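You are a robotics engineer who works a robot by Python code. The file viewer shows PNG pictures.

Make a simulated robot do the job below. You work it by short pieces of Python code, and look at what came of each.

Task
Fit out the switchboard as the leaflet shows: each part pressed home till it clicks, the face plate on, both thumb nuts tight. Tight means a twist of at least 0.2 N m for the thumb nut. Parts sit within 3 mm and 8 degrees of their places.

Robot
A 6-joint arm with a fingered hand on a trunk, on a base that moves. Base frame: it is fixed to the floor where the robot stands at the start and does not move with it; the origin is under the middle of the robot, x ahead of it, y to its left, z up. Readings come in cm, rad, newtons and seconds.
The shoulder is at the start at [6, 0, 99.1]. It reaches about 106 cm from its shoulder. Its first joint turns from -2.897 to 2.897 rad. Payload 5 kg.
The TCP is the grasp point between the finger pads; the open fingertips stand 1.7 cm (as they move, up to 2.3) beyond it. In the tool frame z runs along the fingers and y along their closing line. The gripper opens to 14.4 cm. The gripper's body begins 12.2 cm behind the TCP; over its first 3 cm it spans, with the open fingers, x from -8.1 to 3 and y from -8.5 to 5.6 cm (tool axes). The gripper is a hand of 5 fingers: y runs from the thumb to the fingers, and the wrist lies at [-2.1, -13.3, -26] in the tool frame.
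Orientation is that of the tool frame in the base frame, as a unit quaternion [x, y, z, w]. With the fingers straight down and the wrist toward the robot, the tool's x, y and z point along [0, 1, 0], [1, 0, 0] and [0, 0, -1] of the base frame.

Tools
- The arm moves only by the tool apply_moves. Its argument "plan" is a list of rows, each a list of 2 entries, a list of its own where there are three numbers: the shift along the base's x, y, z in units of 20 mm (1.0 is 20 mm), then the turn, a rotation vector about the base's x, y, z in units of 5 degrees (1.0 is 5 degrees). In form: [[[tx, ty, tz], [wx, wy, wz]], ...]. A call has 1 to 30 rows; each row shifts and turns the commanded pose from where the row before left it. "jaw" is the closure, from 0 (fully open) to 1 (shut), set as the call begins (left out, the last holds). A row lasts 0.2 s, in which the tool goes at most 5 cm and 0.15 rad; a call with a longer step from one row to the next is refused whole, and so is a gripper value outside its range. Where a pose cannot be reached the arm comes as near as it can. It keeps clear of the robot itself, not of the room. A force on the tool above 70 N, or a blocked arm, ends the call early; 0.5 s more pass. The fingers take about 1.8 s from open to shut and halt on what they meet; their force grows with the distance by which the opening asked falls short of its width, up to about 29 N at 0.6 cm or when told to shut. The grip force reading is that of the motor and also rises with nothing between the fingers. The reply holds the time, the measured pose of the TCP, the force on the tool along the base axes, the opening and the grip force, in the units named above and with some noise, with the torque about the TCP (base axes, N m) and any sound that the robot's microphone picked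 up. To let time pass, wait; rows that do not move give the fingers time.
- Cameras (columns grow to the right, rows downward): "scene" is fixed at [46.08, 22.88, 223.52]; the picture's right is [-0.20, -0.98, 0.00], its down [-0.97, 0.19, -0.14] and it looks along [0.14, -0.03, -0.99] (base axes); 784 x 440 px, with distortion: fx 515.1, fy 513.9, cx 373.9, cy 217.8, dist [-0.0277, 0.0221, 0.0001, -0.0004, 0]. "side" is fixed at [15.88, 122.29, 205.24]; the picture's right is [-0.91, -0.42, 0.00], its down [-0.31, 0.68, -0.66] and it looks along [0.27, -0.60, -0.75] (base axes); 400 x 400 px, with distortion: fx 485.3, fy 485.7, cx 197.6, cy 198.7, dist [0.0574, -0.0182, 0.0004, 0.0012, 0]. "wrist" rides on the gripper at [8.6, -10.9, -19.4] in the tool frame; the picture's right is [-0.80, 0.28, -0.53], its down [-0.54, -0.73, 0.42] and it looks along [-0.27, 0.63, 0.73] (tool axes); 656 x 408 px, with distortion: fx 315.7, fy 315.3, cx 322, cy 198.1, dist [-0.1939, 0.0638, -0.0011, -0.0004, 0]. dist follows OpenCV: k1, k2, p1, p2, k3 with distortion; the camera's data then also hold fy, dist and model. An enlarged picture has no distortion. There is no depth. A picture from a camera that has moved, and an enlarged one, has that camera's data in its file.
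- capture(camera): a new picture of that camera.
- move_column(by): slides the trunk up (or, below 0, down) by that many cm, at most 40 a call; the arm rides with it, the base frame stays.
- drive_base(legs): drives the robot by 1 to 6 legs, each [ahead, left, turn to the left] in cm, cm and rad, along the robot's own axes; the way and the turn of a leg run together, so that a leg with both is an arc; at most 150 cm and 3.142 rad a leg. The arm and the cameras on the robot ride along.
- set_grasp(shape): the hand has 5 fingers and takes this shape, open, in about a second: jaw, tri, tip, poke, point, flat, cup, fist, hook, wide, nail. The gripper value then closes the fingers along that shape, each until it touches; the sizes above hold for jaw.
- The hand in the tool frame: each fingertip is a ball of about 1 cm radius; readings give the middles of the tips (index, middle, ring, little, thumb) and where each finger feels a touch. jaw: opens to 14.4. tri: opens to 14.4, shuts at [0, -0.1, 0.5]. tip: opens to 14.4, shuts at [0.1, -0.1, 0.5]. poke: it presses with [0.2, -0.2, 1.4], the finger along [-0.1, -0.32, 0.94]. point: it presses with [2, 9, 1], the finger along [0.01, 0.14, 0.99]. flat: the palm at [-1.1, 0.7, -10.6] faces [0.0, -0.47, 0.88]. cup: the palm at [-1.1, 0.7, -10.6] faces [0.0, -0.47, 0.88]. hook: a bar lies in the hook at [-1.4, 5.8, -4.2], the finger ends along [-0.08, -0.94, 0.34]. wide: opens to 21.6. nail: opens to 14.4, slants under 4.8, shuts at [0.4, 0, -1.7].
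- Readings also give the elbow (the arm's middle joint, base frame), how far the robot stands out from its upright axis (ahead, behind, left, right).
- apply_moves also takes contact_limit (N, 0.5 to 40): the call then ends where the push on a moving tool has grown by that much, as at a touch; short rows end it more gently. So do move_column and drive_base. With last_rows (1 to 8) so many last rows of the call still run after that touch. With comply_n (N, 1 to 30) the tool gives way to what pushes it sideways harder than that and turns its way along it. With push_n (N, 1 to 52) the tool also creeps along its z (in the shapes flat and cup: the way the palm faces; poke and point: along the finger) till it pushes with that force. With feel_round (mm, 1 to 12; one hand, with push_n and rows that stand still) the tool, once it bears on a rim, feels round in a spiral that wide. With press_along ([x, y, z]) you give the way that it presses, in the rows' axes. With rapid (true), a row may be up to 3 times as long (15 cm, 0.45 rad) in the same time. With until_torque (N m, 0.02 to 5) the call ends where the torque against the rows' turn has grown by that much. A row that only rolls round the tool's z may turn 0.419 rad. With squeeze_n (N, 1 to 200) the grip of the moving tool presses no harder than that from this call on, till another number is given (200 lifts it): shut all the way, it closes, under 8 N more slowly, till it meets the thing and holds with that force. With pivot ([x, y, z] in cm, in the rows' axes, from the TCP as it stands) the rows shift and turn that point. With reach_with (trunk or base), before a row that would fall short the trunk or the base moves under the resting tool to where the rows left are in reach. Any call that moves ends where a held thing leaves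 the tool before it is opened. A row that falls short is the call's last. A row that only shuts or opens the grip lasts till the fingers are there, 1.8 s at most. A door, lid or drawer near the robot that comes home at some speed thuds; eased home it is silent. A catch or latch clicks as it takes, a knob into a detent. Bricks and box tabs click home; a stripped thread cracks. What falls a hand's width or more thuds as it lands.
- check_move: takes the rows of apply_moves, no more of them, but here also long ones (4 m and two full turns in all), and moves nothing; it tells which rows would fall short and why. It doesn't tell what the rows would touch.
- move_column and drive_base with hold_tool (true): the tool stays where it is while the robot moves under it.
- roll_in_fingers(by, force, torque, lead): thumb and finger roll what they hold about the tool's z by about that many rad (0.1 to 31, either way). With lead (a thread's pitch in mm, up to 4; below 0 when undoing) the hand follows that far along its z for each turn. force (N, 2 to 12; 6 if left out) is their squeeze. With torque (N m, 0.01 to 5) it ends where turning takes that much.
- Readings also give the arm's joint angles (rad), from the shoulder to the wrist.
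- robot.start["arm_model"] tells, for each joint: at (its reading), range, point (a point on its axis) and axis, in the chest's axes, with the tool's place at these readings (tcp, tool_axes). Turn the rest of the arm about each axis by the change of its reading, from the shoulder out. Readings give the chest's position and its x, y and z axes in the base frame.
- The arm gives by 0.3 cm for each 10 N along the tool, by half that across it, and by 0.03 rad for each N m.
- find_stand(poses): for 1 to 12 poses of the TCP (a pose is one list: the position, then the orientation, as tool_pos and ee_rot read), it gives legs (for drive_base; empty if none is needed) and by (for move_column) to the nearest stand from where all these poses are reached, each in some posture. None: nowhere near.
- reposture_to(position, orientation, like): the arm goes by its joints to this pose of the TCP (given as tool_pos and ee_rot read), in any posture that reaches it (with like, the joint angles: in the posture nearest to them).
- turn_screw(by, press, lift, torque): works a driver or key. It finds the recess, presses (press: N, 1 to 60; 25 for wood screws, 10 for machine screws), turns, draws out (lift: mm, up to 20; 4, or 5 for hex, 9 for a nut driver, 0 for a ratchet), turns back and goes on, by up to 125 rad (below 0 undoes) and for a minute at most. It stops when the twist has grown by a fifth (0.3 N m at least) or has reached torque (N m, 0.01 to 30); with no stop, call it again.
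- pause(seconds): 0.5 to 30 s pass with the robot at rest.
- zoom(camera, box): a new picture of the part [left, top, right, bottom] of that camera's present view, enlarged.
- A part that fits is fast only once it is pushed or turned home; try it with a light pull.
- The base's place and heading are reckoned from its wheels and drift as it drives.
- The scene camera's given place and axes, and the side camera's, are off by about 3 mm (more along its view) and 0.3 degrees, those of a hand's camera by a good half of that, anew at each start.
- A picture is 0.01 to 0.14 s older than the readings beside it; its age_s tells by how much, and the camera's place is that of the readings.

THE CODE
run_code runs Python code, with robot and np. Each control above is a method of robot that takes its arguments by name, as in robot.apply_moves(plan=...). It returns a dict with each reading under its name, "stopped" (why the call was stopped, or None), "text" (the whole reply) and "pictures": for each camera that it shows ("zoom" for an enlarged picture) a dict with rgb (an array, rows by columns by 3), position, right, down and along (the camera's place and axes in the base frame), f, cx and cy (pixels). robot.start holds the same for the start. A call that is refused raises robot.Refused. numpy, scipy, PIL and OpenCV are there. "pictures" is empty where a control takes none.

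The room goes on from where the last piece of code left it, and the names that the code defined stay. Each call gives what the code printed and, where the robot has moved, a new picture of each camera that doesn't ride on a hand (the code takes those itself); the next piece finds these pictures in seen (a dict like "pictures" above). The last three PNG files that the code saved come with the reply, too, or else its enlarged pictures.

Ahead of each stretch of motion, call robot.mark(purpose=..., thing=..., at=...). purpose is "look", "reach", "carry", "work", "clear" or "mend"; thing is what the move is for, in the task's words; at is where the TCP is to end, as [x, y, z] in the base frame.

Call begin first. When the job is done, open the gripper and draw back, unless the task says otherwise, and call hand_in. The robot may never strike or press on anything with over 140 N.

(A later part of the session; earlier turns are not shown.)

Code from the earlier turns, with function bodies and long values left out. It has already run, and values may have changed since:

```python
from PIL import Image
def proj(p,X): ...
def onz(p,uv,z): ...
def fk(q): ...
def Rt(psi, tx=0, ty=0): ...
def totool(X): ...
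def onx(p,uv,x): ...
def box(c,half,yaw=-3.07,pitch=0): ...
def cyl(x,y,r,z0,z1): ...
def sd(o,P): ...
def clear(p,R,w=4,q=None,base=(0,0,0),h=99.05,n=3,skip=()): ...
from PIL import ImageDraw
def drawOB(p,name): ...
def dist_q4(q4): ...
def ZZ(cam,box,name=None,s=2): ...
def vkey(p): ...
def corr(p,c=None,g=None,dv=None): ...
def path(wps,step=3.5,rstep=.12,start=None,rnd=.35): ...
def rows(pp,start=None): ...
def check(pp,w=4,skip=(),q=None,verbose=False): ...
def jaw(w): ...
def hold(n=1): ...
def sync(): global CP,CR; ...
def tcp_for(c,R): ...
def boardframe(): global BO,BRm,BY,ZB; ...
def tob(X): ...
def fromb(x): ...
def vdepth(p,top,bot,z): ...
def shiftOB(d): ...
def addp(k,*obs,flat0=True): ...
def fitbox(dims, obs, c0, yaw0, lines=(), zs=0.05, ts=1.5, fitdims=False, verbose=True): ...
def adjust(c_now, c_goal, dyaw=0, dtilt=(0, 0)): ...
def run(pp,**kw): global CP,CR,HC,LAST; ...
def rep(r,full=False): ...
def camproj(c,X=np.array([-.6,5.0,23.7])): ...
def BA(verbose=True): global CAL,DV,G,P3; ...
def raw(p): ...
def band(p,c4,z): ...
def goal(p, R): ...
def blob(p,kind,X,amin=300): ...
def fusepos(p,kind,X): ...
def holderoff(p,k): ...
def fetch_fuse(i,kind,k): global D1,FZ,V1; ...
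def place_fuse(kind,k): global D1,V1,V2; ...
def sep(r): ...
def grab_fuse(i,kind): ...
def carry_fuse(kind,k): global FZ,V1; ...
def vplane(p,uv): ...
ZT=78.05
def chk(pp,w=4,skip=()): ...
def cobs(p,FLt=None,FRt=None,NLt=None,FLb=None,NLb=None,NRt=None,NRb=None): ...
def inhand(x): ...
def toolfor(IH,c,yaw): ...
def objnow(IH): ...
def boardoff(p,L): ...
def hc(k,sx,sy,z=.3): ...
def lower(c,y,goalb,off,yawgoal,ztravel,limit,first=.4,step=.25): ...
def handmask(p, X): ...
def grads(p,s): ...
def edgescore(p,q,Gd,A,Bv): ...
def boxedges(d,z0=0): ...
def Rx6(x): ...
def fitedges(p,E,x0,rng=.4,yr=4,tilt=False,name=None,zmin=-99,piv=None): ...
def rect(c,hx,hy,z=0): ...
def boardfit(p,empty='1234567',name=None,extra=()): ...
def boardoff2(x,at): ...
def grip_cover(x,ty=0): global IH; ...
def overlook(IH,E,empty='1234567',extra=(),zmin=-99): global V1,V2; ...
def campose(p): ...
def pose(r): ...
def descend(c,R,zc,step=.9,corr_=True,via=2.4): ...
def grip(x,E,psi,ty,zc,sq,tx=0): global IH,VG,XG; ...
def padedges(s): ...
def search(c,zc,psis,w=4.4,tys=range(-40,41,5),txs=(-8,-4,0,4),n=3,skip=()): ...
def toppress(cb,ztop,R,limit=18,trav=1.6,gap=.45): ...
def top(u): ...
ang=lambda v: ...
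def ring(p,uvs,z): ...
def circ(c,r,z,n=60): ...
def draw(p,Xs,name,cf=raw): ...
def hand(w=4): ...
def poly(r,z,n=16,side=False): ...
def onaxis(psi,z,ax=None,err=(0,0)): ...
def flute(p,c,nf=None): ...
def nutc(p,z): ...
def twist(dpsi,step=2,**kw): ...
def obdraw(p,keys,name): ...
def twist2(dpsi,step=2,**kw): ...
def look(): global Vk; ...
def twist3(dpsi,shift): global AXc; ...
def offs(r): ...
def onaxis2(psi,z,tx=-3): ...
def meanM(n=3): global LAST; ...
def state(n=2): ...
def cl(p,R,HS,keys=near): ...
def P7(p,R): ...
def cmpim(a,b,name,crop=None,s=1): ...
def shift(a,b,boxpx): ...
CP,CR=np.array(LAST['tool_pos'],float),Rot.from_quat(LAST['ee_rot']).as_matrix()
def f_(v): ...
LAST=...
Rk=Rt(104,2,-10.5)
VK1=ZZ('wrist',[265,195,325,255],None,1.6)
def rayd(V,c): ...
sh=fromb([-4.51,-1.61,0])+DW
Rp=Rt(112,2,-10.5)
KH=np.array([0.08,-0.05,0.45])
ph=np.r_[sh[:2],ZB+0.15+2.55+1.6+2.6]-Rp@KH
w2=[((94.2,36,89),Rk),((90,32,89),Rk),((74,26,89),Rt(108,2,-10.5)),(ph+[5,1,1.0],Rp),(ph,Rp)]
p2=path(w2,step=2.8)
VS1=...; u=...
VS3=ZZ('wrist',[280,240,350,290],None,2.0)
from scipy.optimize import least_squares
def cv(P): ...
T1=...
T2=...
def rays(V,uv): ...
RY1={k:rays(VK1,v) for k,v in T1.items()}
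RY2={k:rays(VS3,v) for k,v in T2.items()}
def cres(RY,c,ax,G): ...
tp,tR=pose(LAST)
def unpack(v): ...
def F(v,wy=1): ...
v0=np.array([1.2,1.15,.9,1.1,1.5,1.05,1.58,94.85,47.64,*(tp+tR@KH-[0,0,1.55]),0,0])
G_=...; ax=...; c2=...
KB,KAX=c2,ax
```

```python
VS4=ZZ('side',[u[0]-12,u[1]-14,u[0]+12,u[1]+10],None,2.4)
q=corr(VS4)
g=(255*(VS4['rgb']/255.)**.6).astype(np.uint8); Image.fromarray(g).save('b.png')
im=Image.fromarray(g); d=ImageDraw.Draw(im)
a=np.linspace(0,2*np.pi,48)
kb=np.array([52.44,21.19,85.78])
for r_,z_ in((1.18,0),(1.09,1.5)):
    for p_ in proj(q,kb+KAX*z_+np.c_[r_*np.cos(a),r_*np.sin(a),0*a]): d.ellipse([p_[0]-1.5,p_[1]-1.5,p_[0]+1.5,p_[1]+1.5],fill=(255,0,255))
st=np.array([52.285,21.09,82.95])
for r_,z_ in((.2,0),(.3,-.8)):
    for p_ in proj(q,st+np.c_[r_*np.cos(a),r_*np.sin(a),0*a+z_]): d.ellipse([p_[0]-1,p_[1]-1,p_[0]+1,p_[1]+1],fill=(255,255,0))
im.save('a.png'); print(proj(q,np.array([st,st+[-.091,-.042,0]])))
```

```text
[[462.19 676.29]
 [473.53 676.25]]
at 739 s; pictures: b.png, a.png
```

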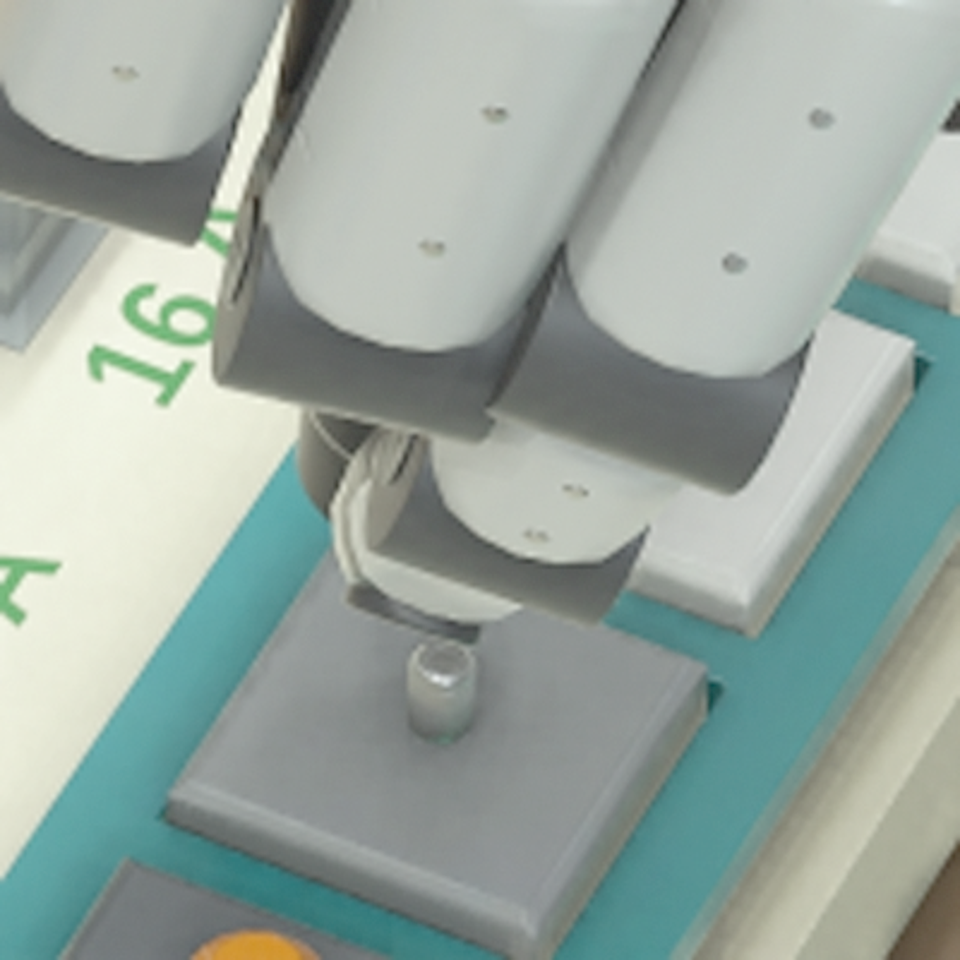

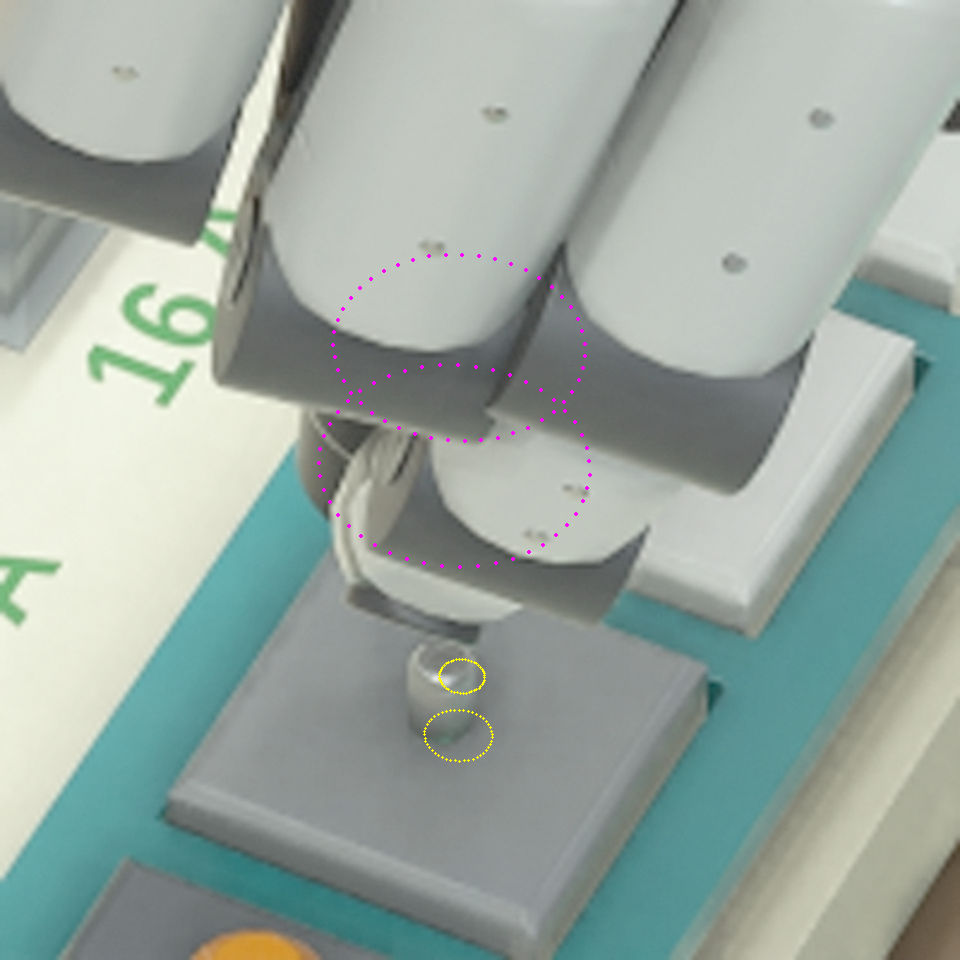

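```python
tgt=np.array([52.44-0.18,21.19-0.11,82.95+0.3])
p,R=adjust(kb,tgt,0,(-0.8,-1.1)); print(p-CP)
r=run(path([(p+[0,0,1.2],R),(p,R)],step=.8),squeeze_n=8); print(sep(r),r['tool_pos'])
VS5=ZZ('wrist',[275,235,355,295],None,2.0)
Image.fromarray((255*(VS5['rgb']/255.)**.55).astype(np.uint8)).save('a.png')
VS6=ZZ('side',[u[0]-12,u[1]-14,u[0]+12,u[1]+10],None,2.4)
Image.fromarray((255*(VS6['rgb']/255.)**.6).astype(np.uint8)).save('b.png')
```

```text
[-0.22 -0.08 -2.53]
t 739.8 pos [52.25 21.11 85.23] err [0.13 0.08 0.09] [-0.09 -0.04  0.29] F [0.3, 0.9, -0.4] M [-0.02, 0.01, -0.03] w 1.38 g 7.9 tips [0.06 1.94 0.64] [ 0.09 -1.87  0.39]
   > touch: [[0.26, 1.15, 0.64], -, -, -, [-0.01, -1.1, 0.53]]
3.81 [52.28, 21.0, 85.25]
at 740 s; pictures: scene, side, a.png, b.png
```

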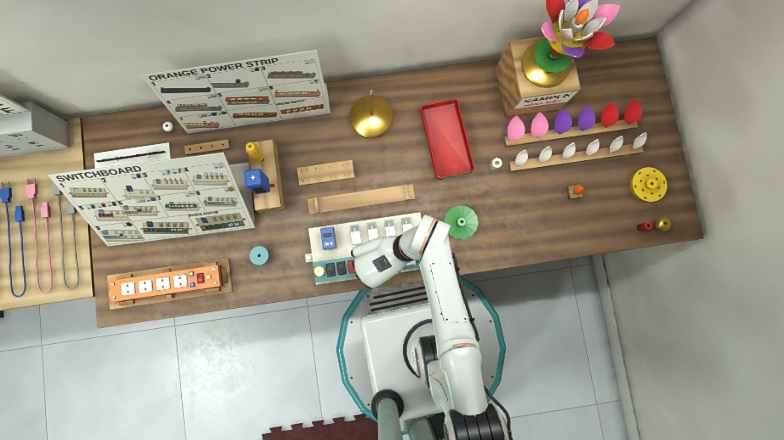

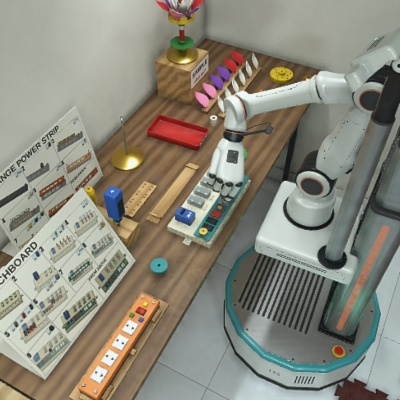

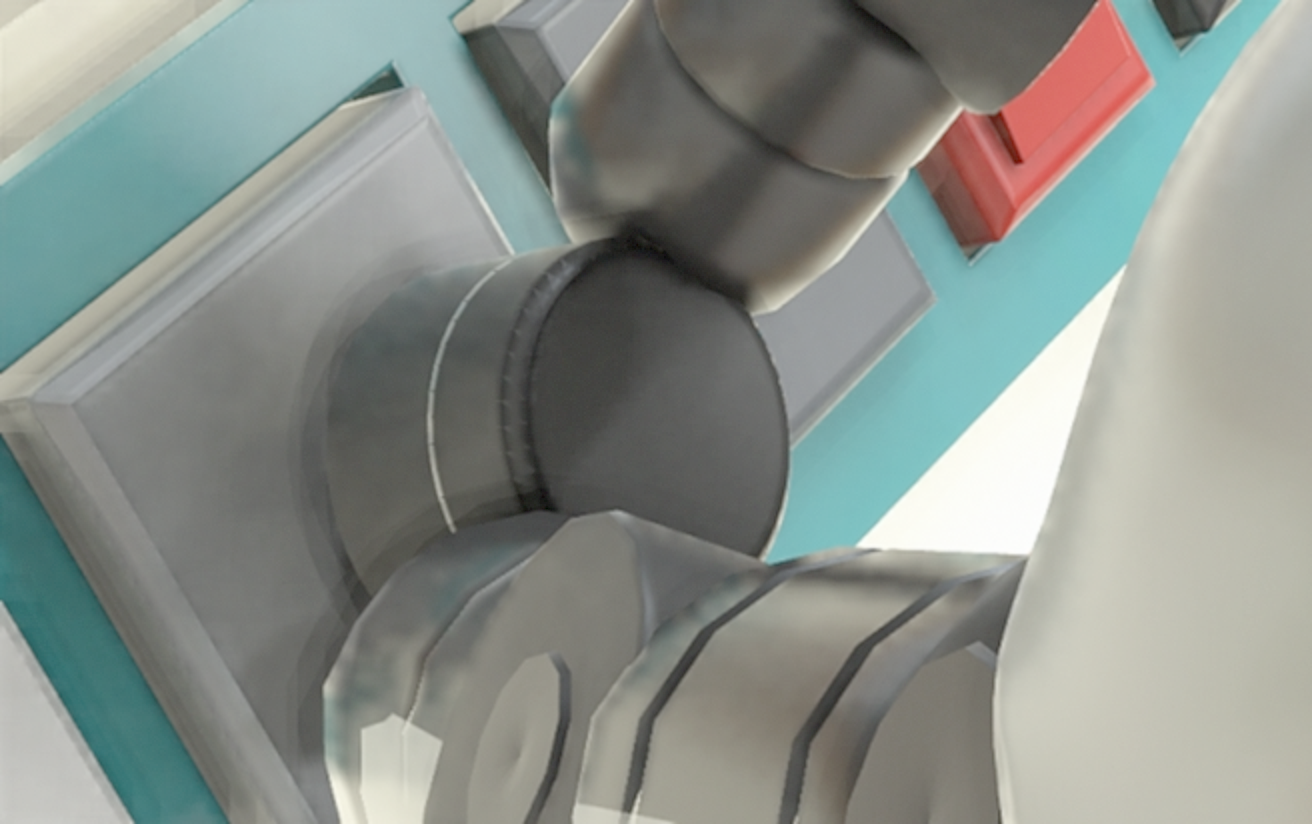

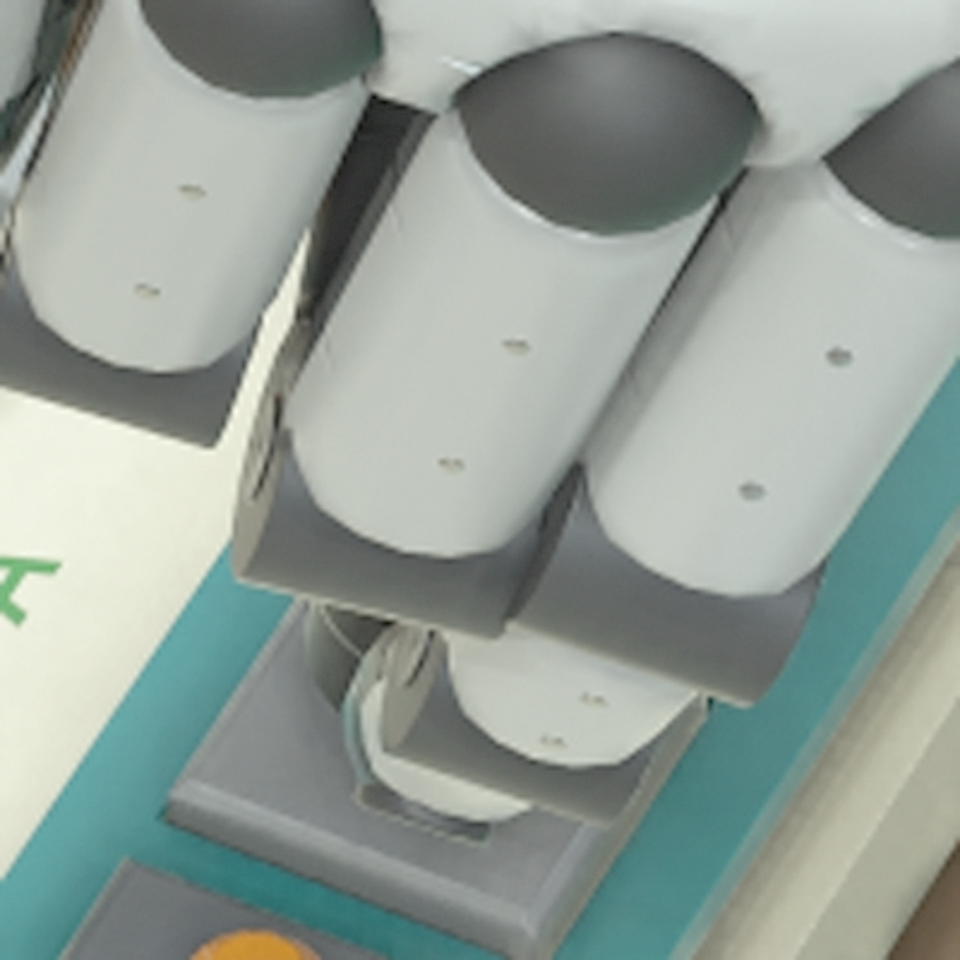

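```python
zp=ZB+0.1+1.3
A1=np.array([onz(raw(VS1),uv,zp) for uv in[(453,272),(479,249)]]); A2=np.array([onz(raw(VS5),uv,zp) for uv in[(392,64),(449,18)]])
print(A2-A1)
T3={'b':np.array([(400,286),(350,340),(328,420),(333,510)],float),'r':np.array([(505,262),(462,305),(435,370),(430,440),(440,500),(454,531)],float),
    'f':np.array([(757,325),(780,380),(789,440),(785,500),(766,555)],float),'s':np.array([(560,258),(520,310),(502,380),(503,450),(520,505)],float)}
RY3={k:rays(VS5,v) for k,v in T3.items()}; tp2,tR2=pose(LAST)
z3=tp2[2]+(kb[2]-tp[2])
def F3(v): ax=np.array([v[2],v[3],1.]); return cres(RY3,np.r_[v[:2],z3],ax/np.linalg.norm(ax),G_)
s=least_squares(F3,[52.3,21.1,0,0]); print(s.x[:2],z3,np.degrees(s.x[2:]),np.std(s.fun)); print('shaft',st+(A2-A1).mean(0))
```

```text
[[ 0.1   0.03  0.  ]
 [ 0.13 -0.01  0.  ]]
[52.39 21.02] 83.22093033194477 [-1.2   1.89] 0.005751143736365958
shaft [52.4  21.1  82.95]
at 740 s; pictures: none, as the robot has not moved
```

```python
robot.mark(purpose='work',thing='knob',at=[52.1,21.1,84.0])
P0=CP.copy()
r=run(path([(P0+[-.04,.05,-.15],CR),(P0+[-.04,.05,-1.5],CR)],step=.15),contact_limit=11); print(sep(r),r['tool_pos'],CP-P0)
VS7=ZZ('wrist',[275,235,355,295],None,2.0)
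Image.fromarray((255*(VS7['rgb']/255.)**.55).astype(np.uint8)).save('a.png')
VS8=ZZ('side',[u[0]-12,u[1]-12,u[0]+12,u[1]+12],None,2.4)
Image.fromarray((255*(VS8['rgb']/255.)**.6).astype(np.uint8)).save('b.png')
```

```text
t 743.0 pos [52.23 21.25 84.35] err [0.16 0.17 0.13] [ 0.05 -0.12  0.29] F [-0.3, -1.4, 3.4] M [0.01, -0.02, -0.01] w 1.38 g 7.7 tips [0.1  1.79 0.62] [ 0.12 -1.99  0.58]
   > touch: [[0.06, 1.17, 0.71], -, -, -, [0.05, -1.17, 0.49]]
   > heard: snap
   > stopped in row 12: the force on the tool changed by as much as was asked; the commanded pose now lies on the row's line, as far along as the tool got
3.7800000000000002 [52.08, 20.97, 84.22] [-0.04  0.05 -0.93]
at 743 s; pictures: scene, side, a.png, b.png
```

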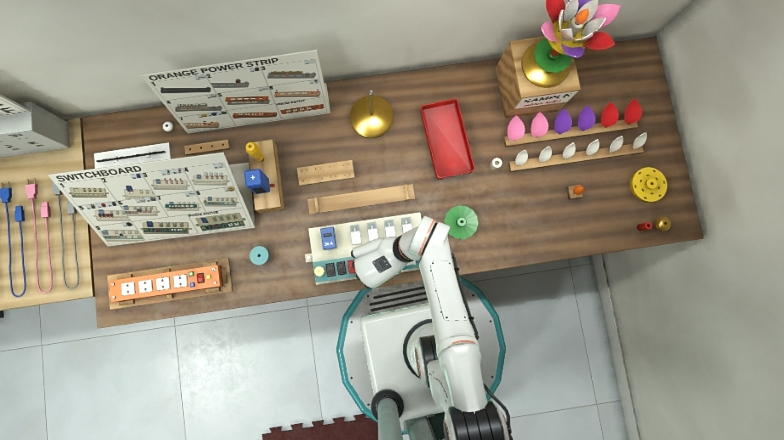

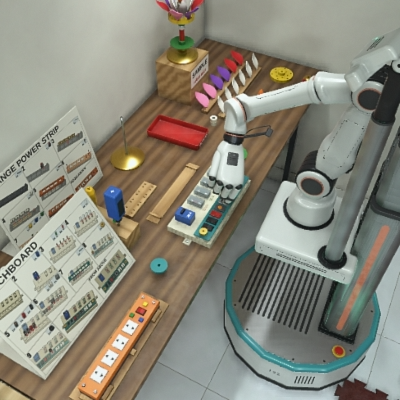

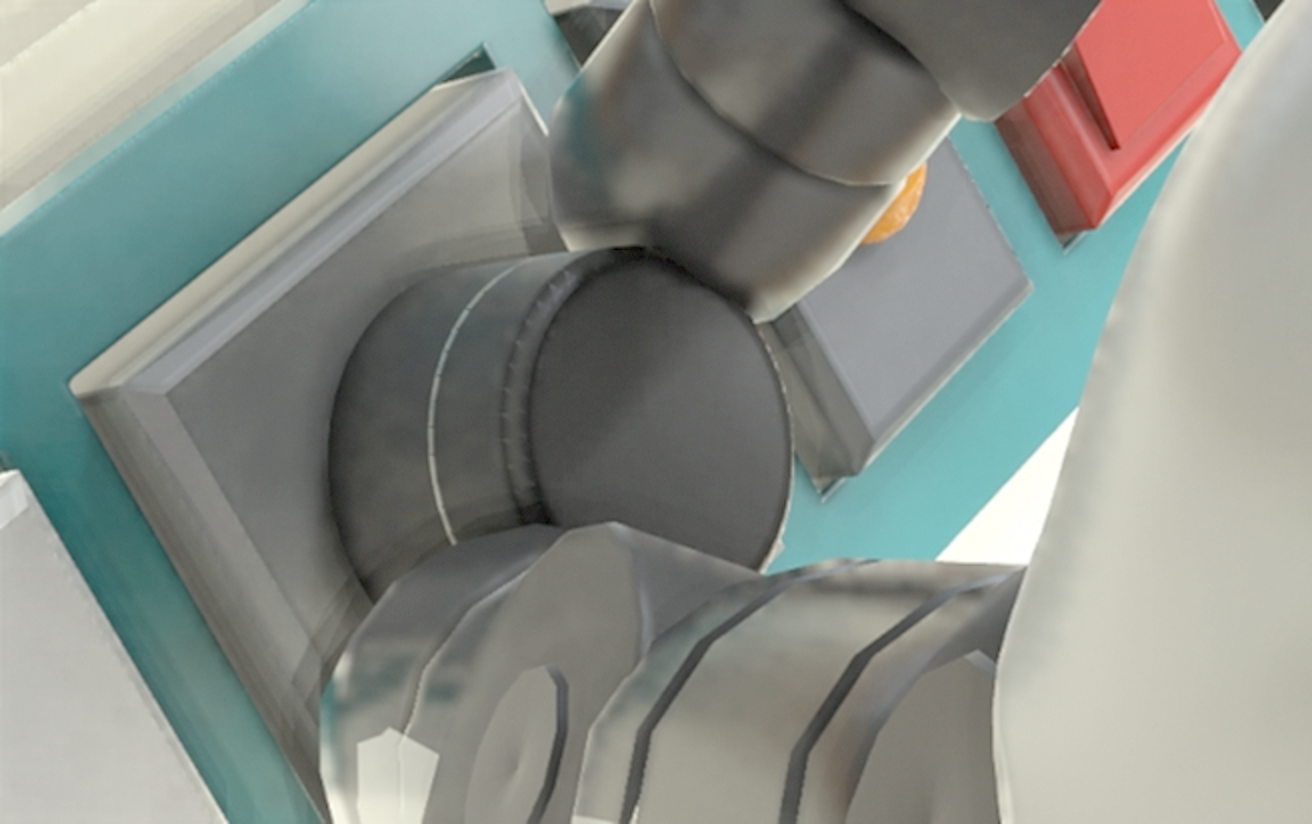

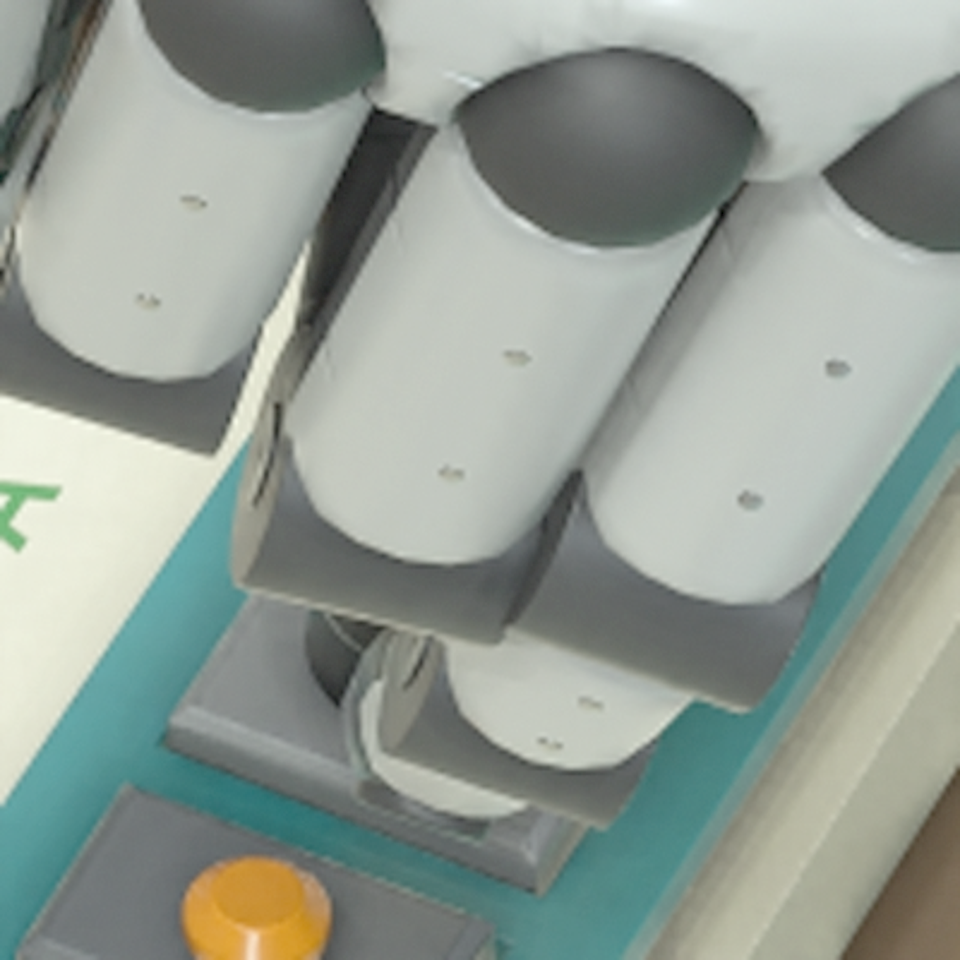

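```python
robot.mark(purpose='clear',thing='knob',at=[52.1,21.1,90.0])
P1=CP.copy()
pp=[(P1+[0,0,.08],CR),(P1+[0,0,.12],CR)]+path([(P1+[0,0,6],CR)],step=1.5,start=(P1+[0,0,.12],CR))
r=run(pp,jaw=jaw(2.8))
VF1=ZZ('wrist',[120,180,400,380],'a',2.0)
VF2=ZZ('side',[175,165,250,245],'b',2.4)
```

```text
t 745.6 pos [51.95 21.18 90.17] err [-0.12  0.1  -0.05] [-0.06 -0.17  0.34] F [-1.0, 0.0, -0.2] M [-0.01, -0.01, -0.02] w 2.9 g 0.0 tips [0.05 2.56 0.61] [ 0.01 -2.46  0.4 ]
at 746 s; pictures: scene, side, a.png, b.png
```

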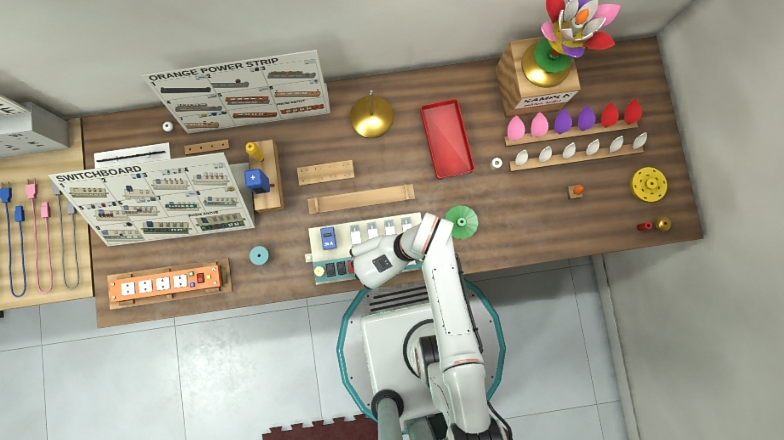

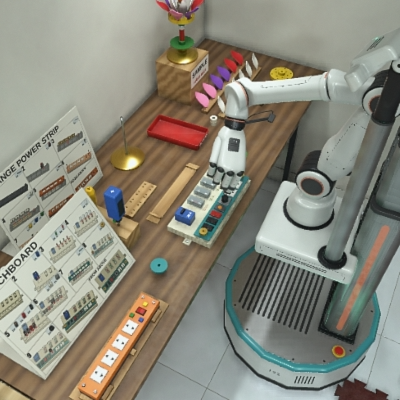

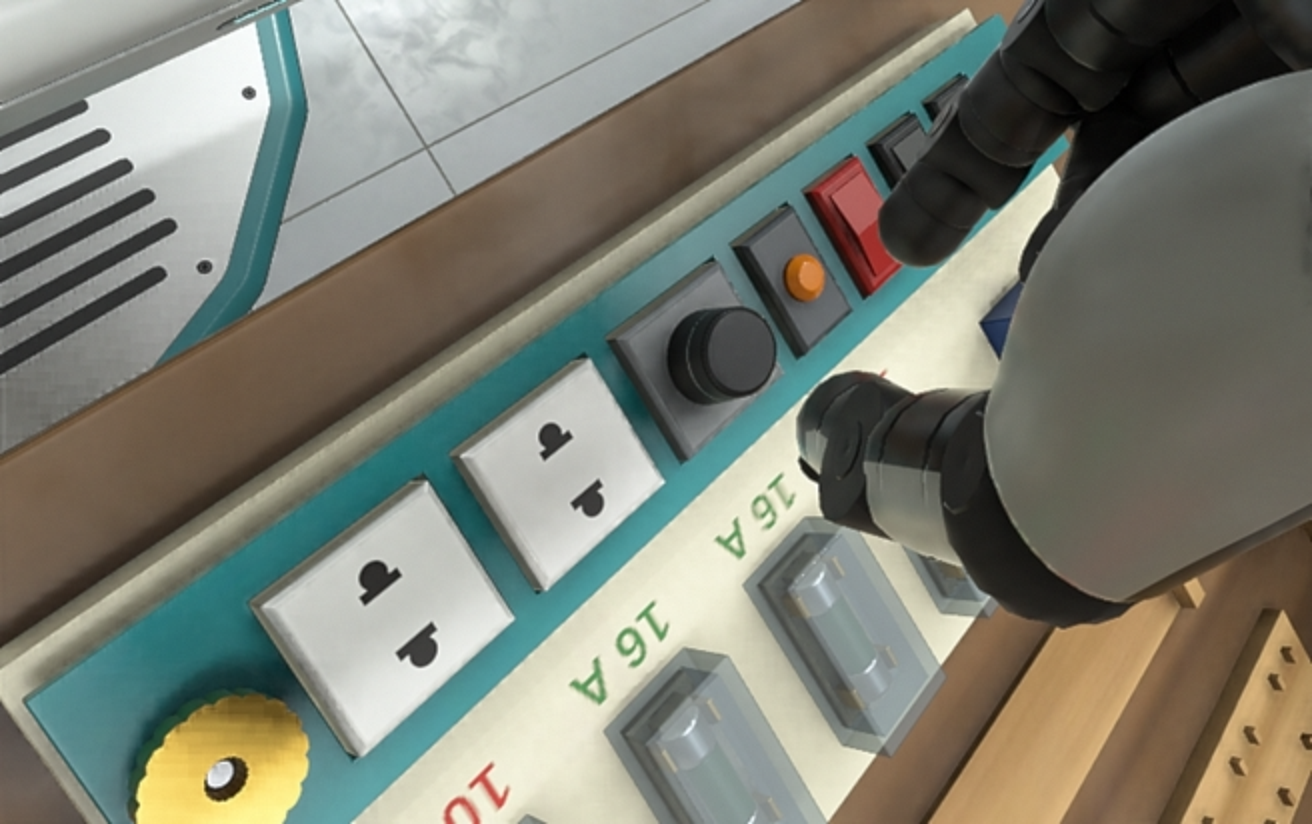

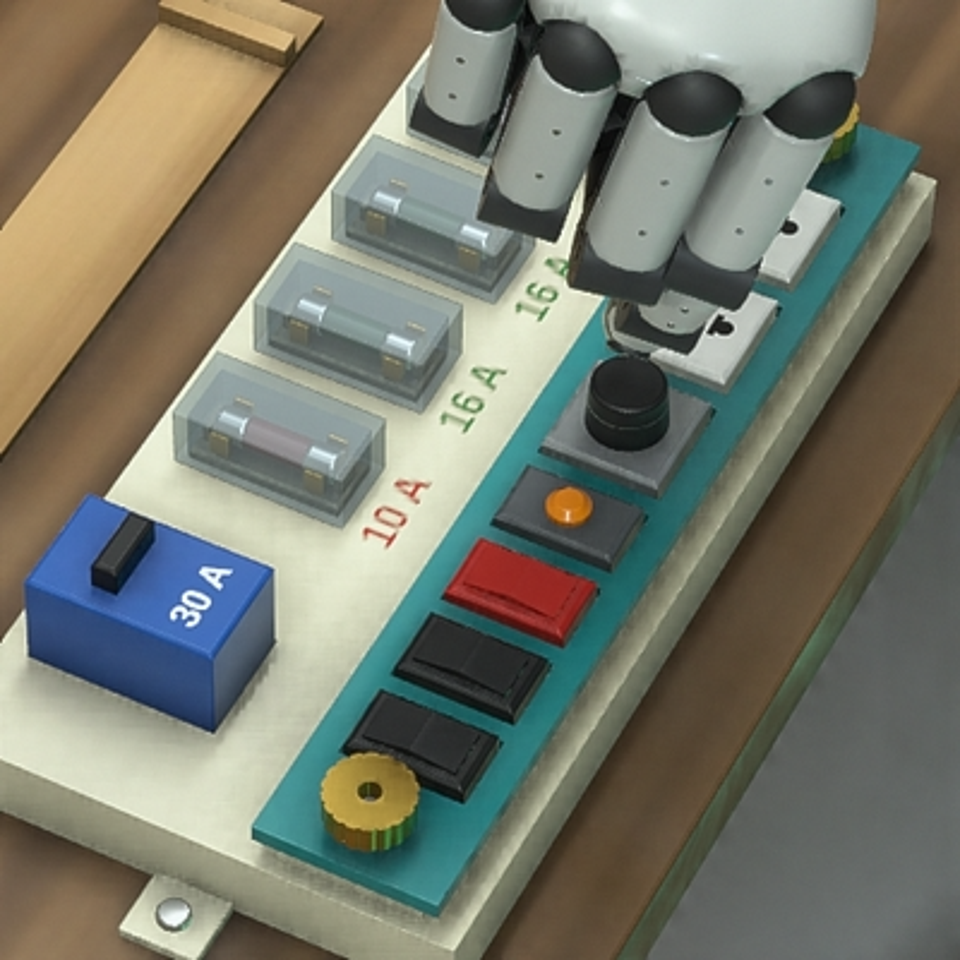

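```python
pe=np.array([52,-12,104.])
pp=path([((52.5,18,96),Rt(106,1,-8)),((54,4,102),Rt(85,0,-3)),(pe,Rt(62,0,0))],step=3.5)
if chk(pp,10):
    robot.mark(purpose='clear',thing='switchboard',at=list(pe))
    r=run(pp,jaw=0)
    W1=ZZ('scene',[295,200,445,295],'a',1.9)
    W2=ZZ('scene',[135,195,255,245],'b',1.9)
    W3=ZZ('side',[160,150,260,255],'c',2.4)
```

```text
rows 12 ikerr 0.00 maxdq 0.13 min|q6| 1.64 qend [ 1.02 -0.1   1.81 -0.22  2.2  -2.86] [(7.1, 'sw', 'tip', (52, 20, 92)), (8.0, 'plate', 'tip', (52, 20, 92)), (8.3, 'reg', 'tip', (52, 20, 92)), (8.3, 'sock', 'tip', (52, 20, 92))]
every row is in reach
t 748.4 pos [ 52.15 -12.04 103.92] err [ 0.15 -0.04 -0.08] [0.27 0.04 0.08] F [0.3, 0.9, -0.1] M [-0.03, 0.02, 0.03] w 13.06 g 0.0 tips [0.04 8.04 0.46] [-0.01 -8.3   0.27]
at 750 s; pictures: scene, side, a.png, b.png, c.png
```

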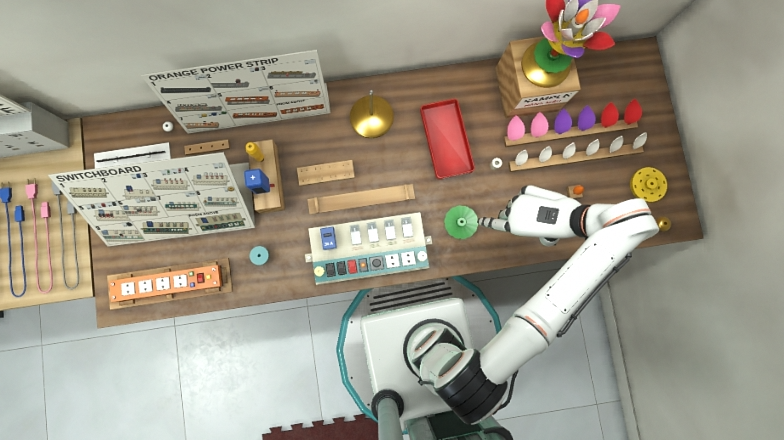

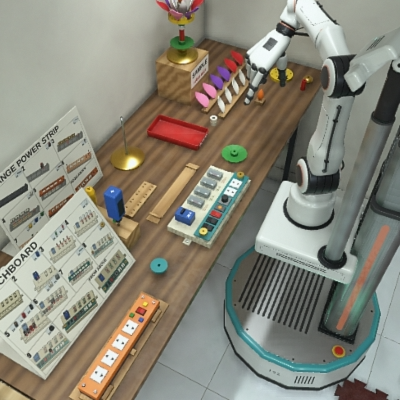

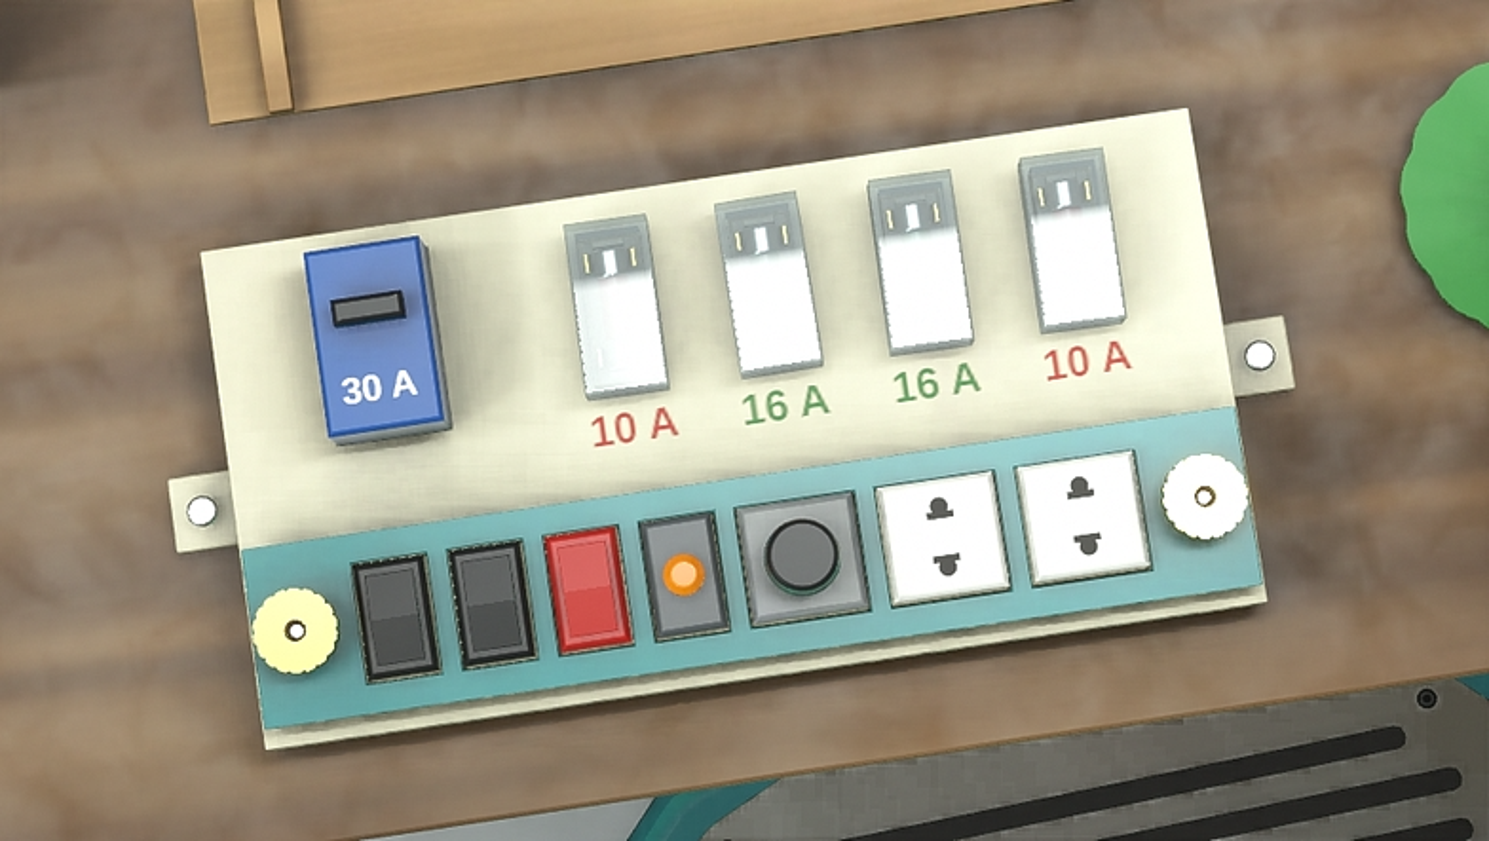

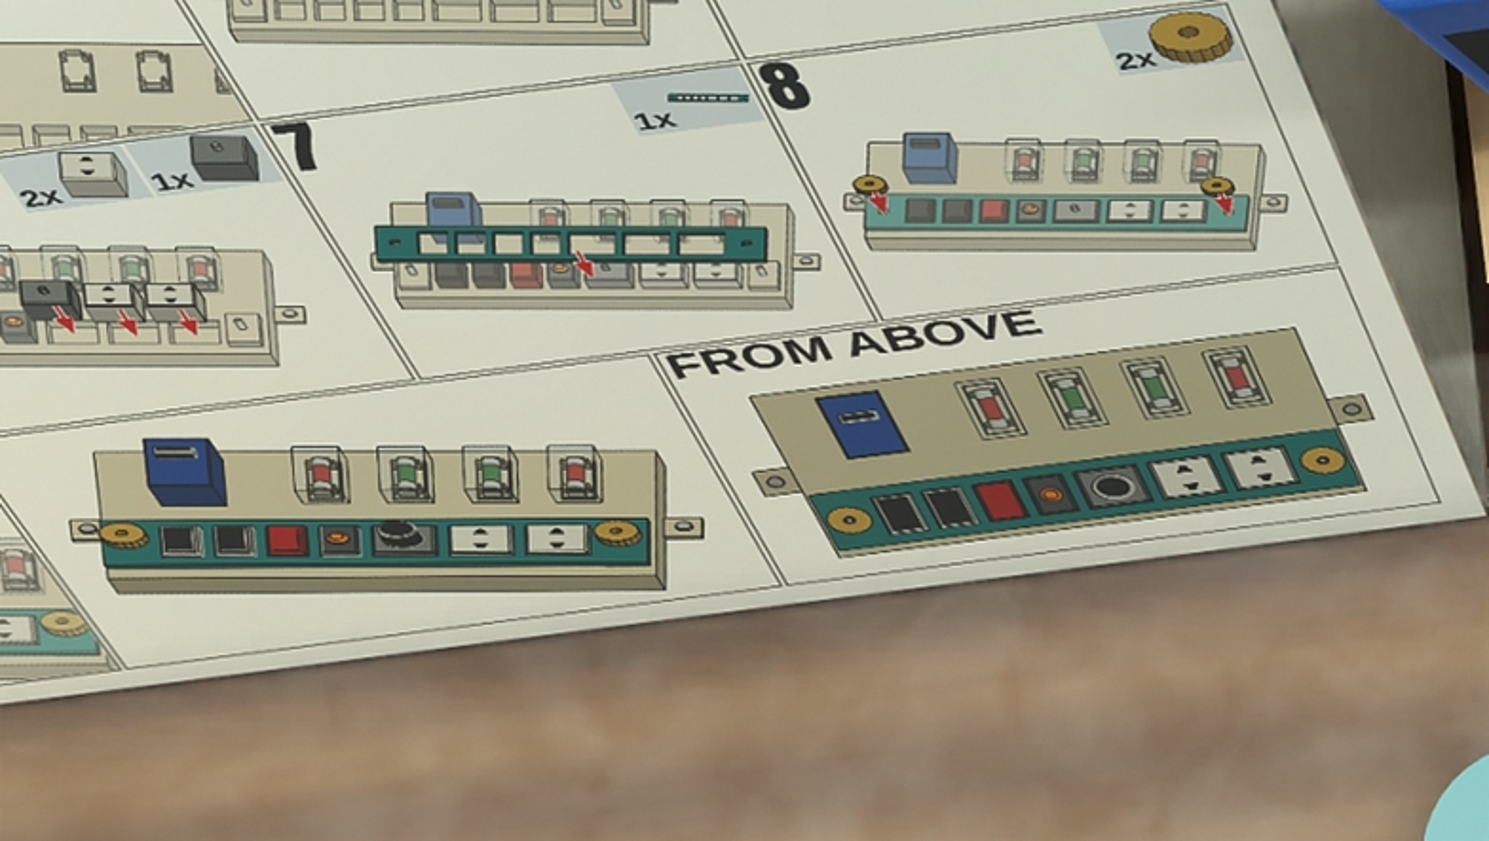

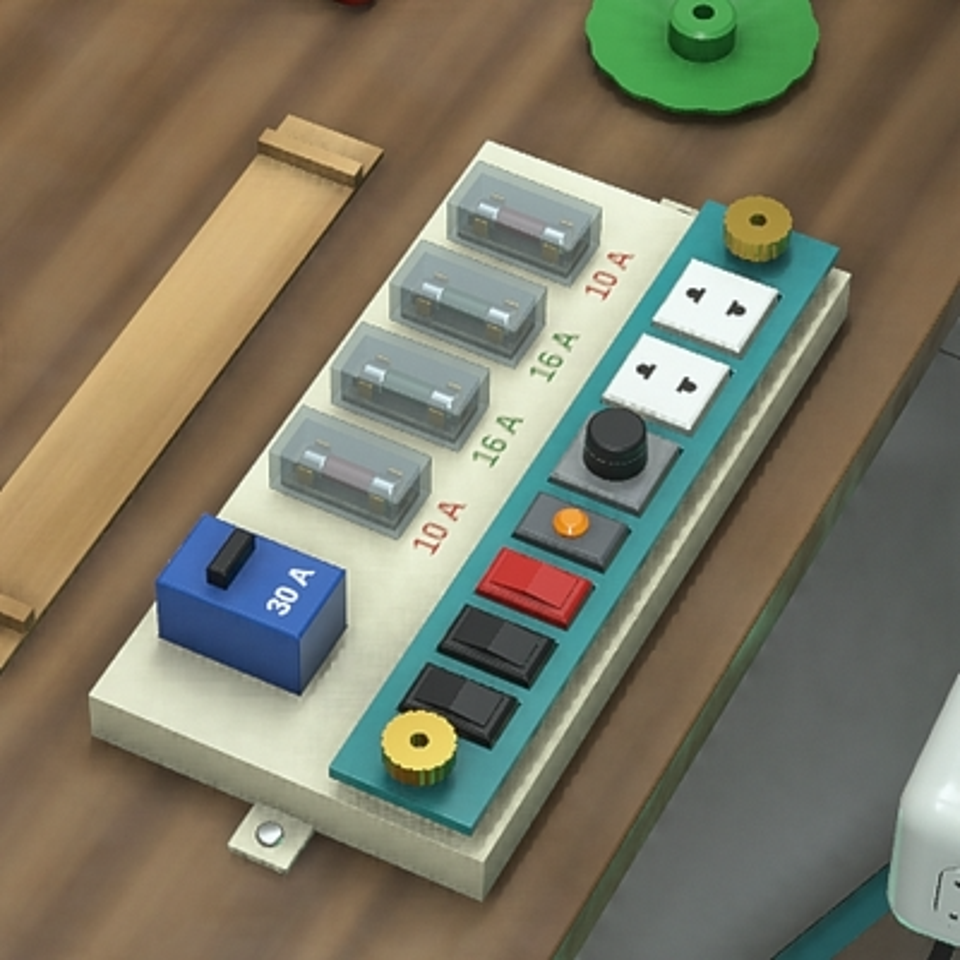

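```python
s0=robot.start['pictures']['scene']['rgb']; s1=robot.capture(camera='scene')['pictures']['scene']['rgb']
Image.fromarray(np.vstack([s0[:340],s1[:340]])).resize((1568,1360),Image.BICUBIC).save('a.png')
import cv2
f=lambda a:cv2.GaussianBlur(a.astype(np.float32),(0,0),1)
D=np.abs(f(s0)/f(s0).mean((0,1))-f(s1)/f(s1).mean((0,1))).max(2)
Image.fromarray(np.clip(D*400,0,255).astype(np.uint8)).resize((1568,880)).save('b.png')
```

```text
at 752 s; pictures: a.png, b.png
```

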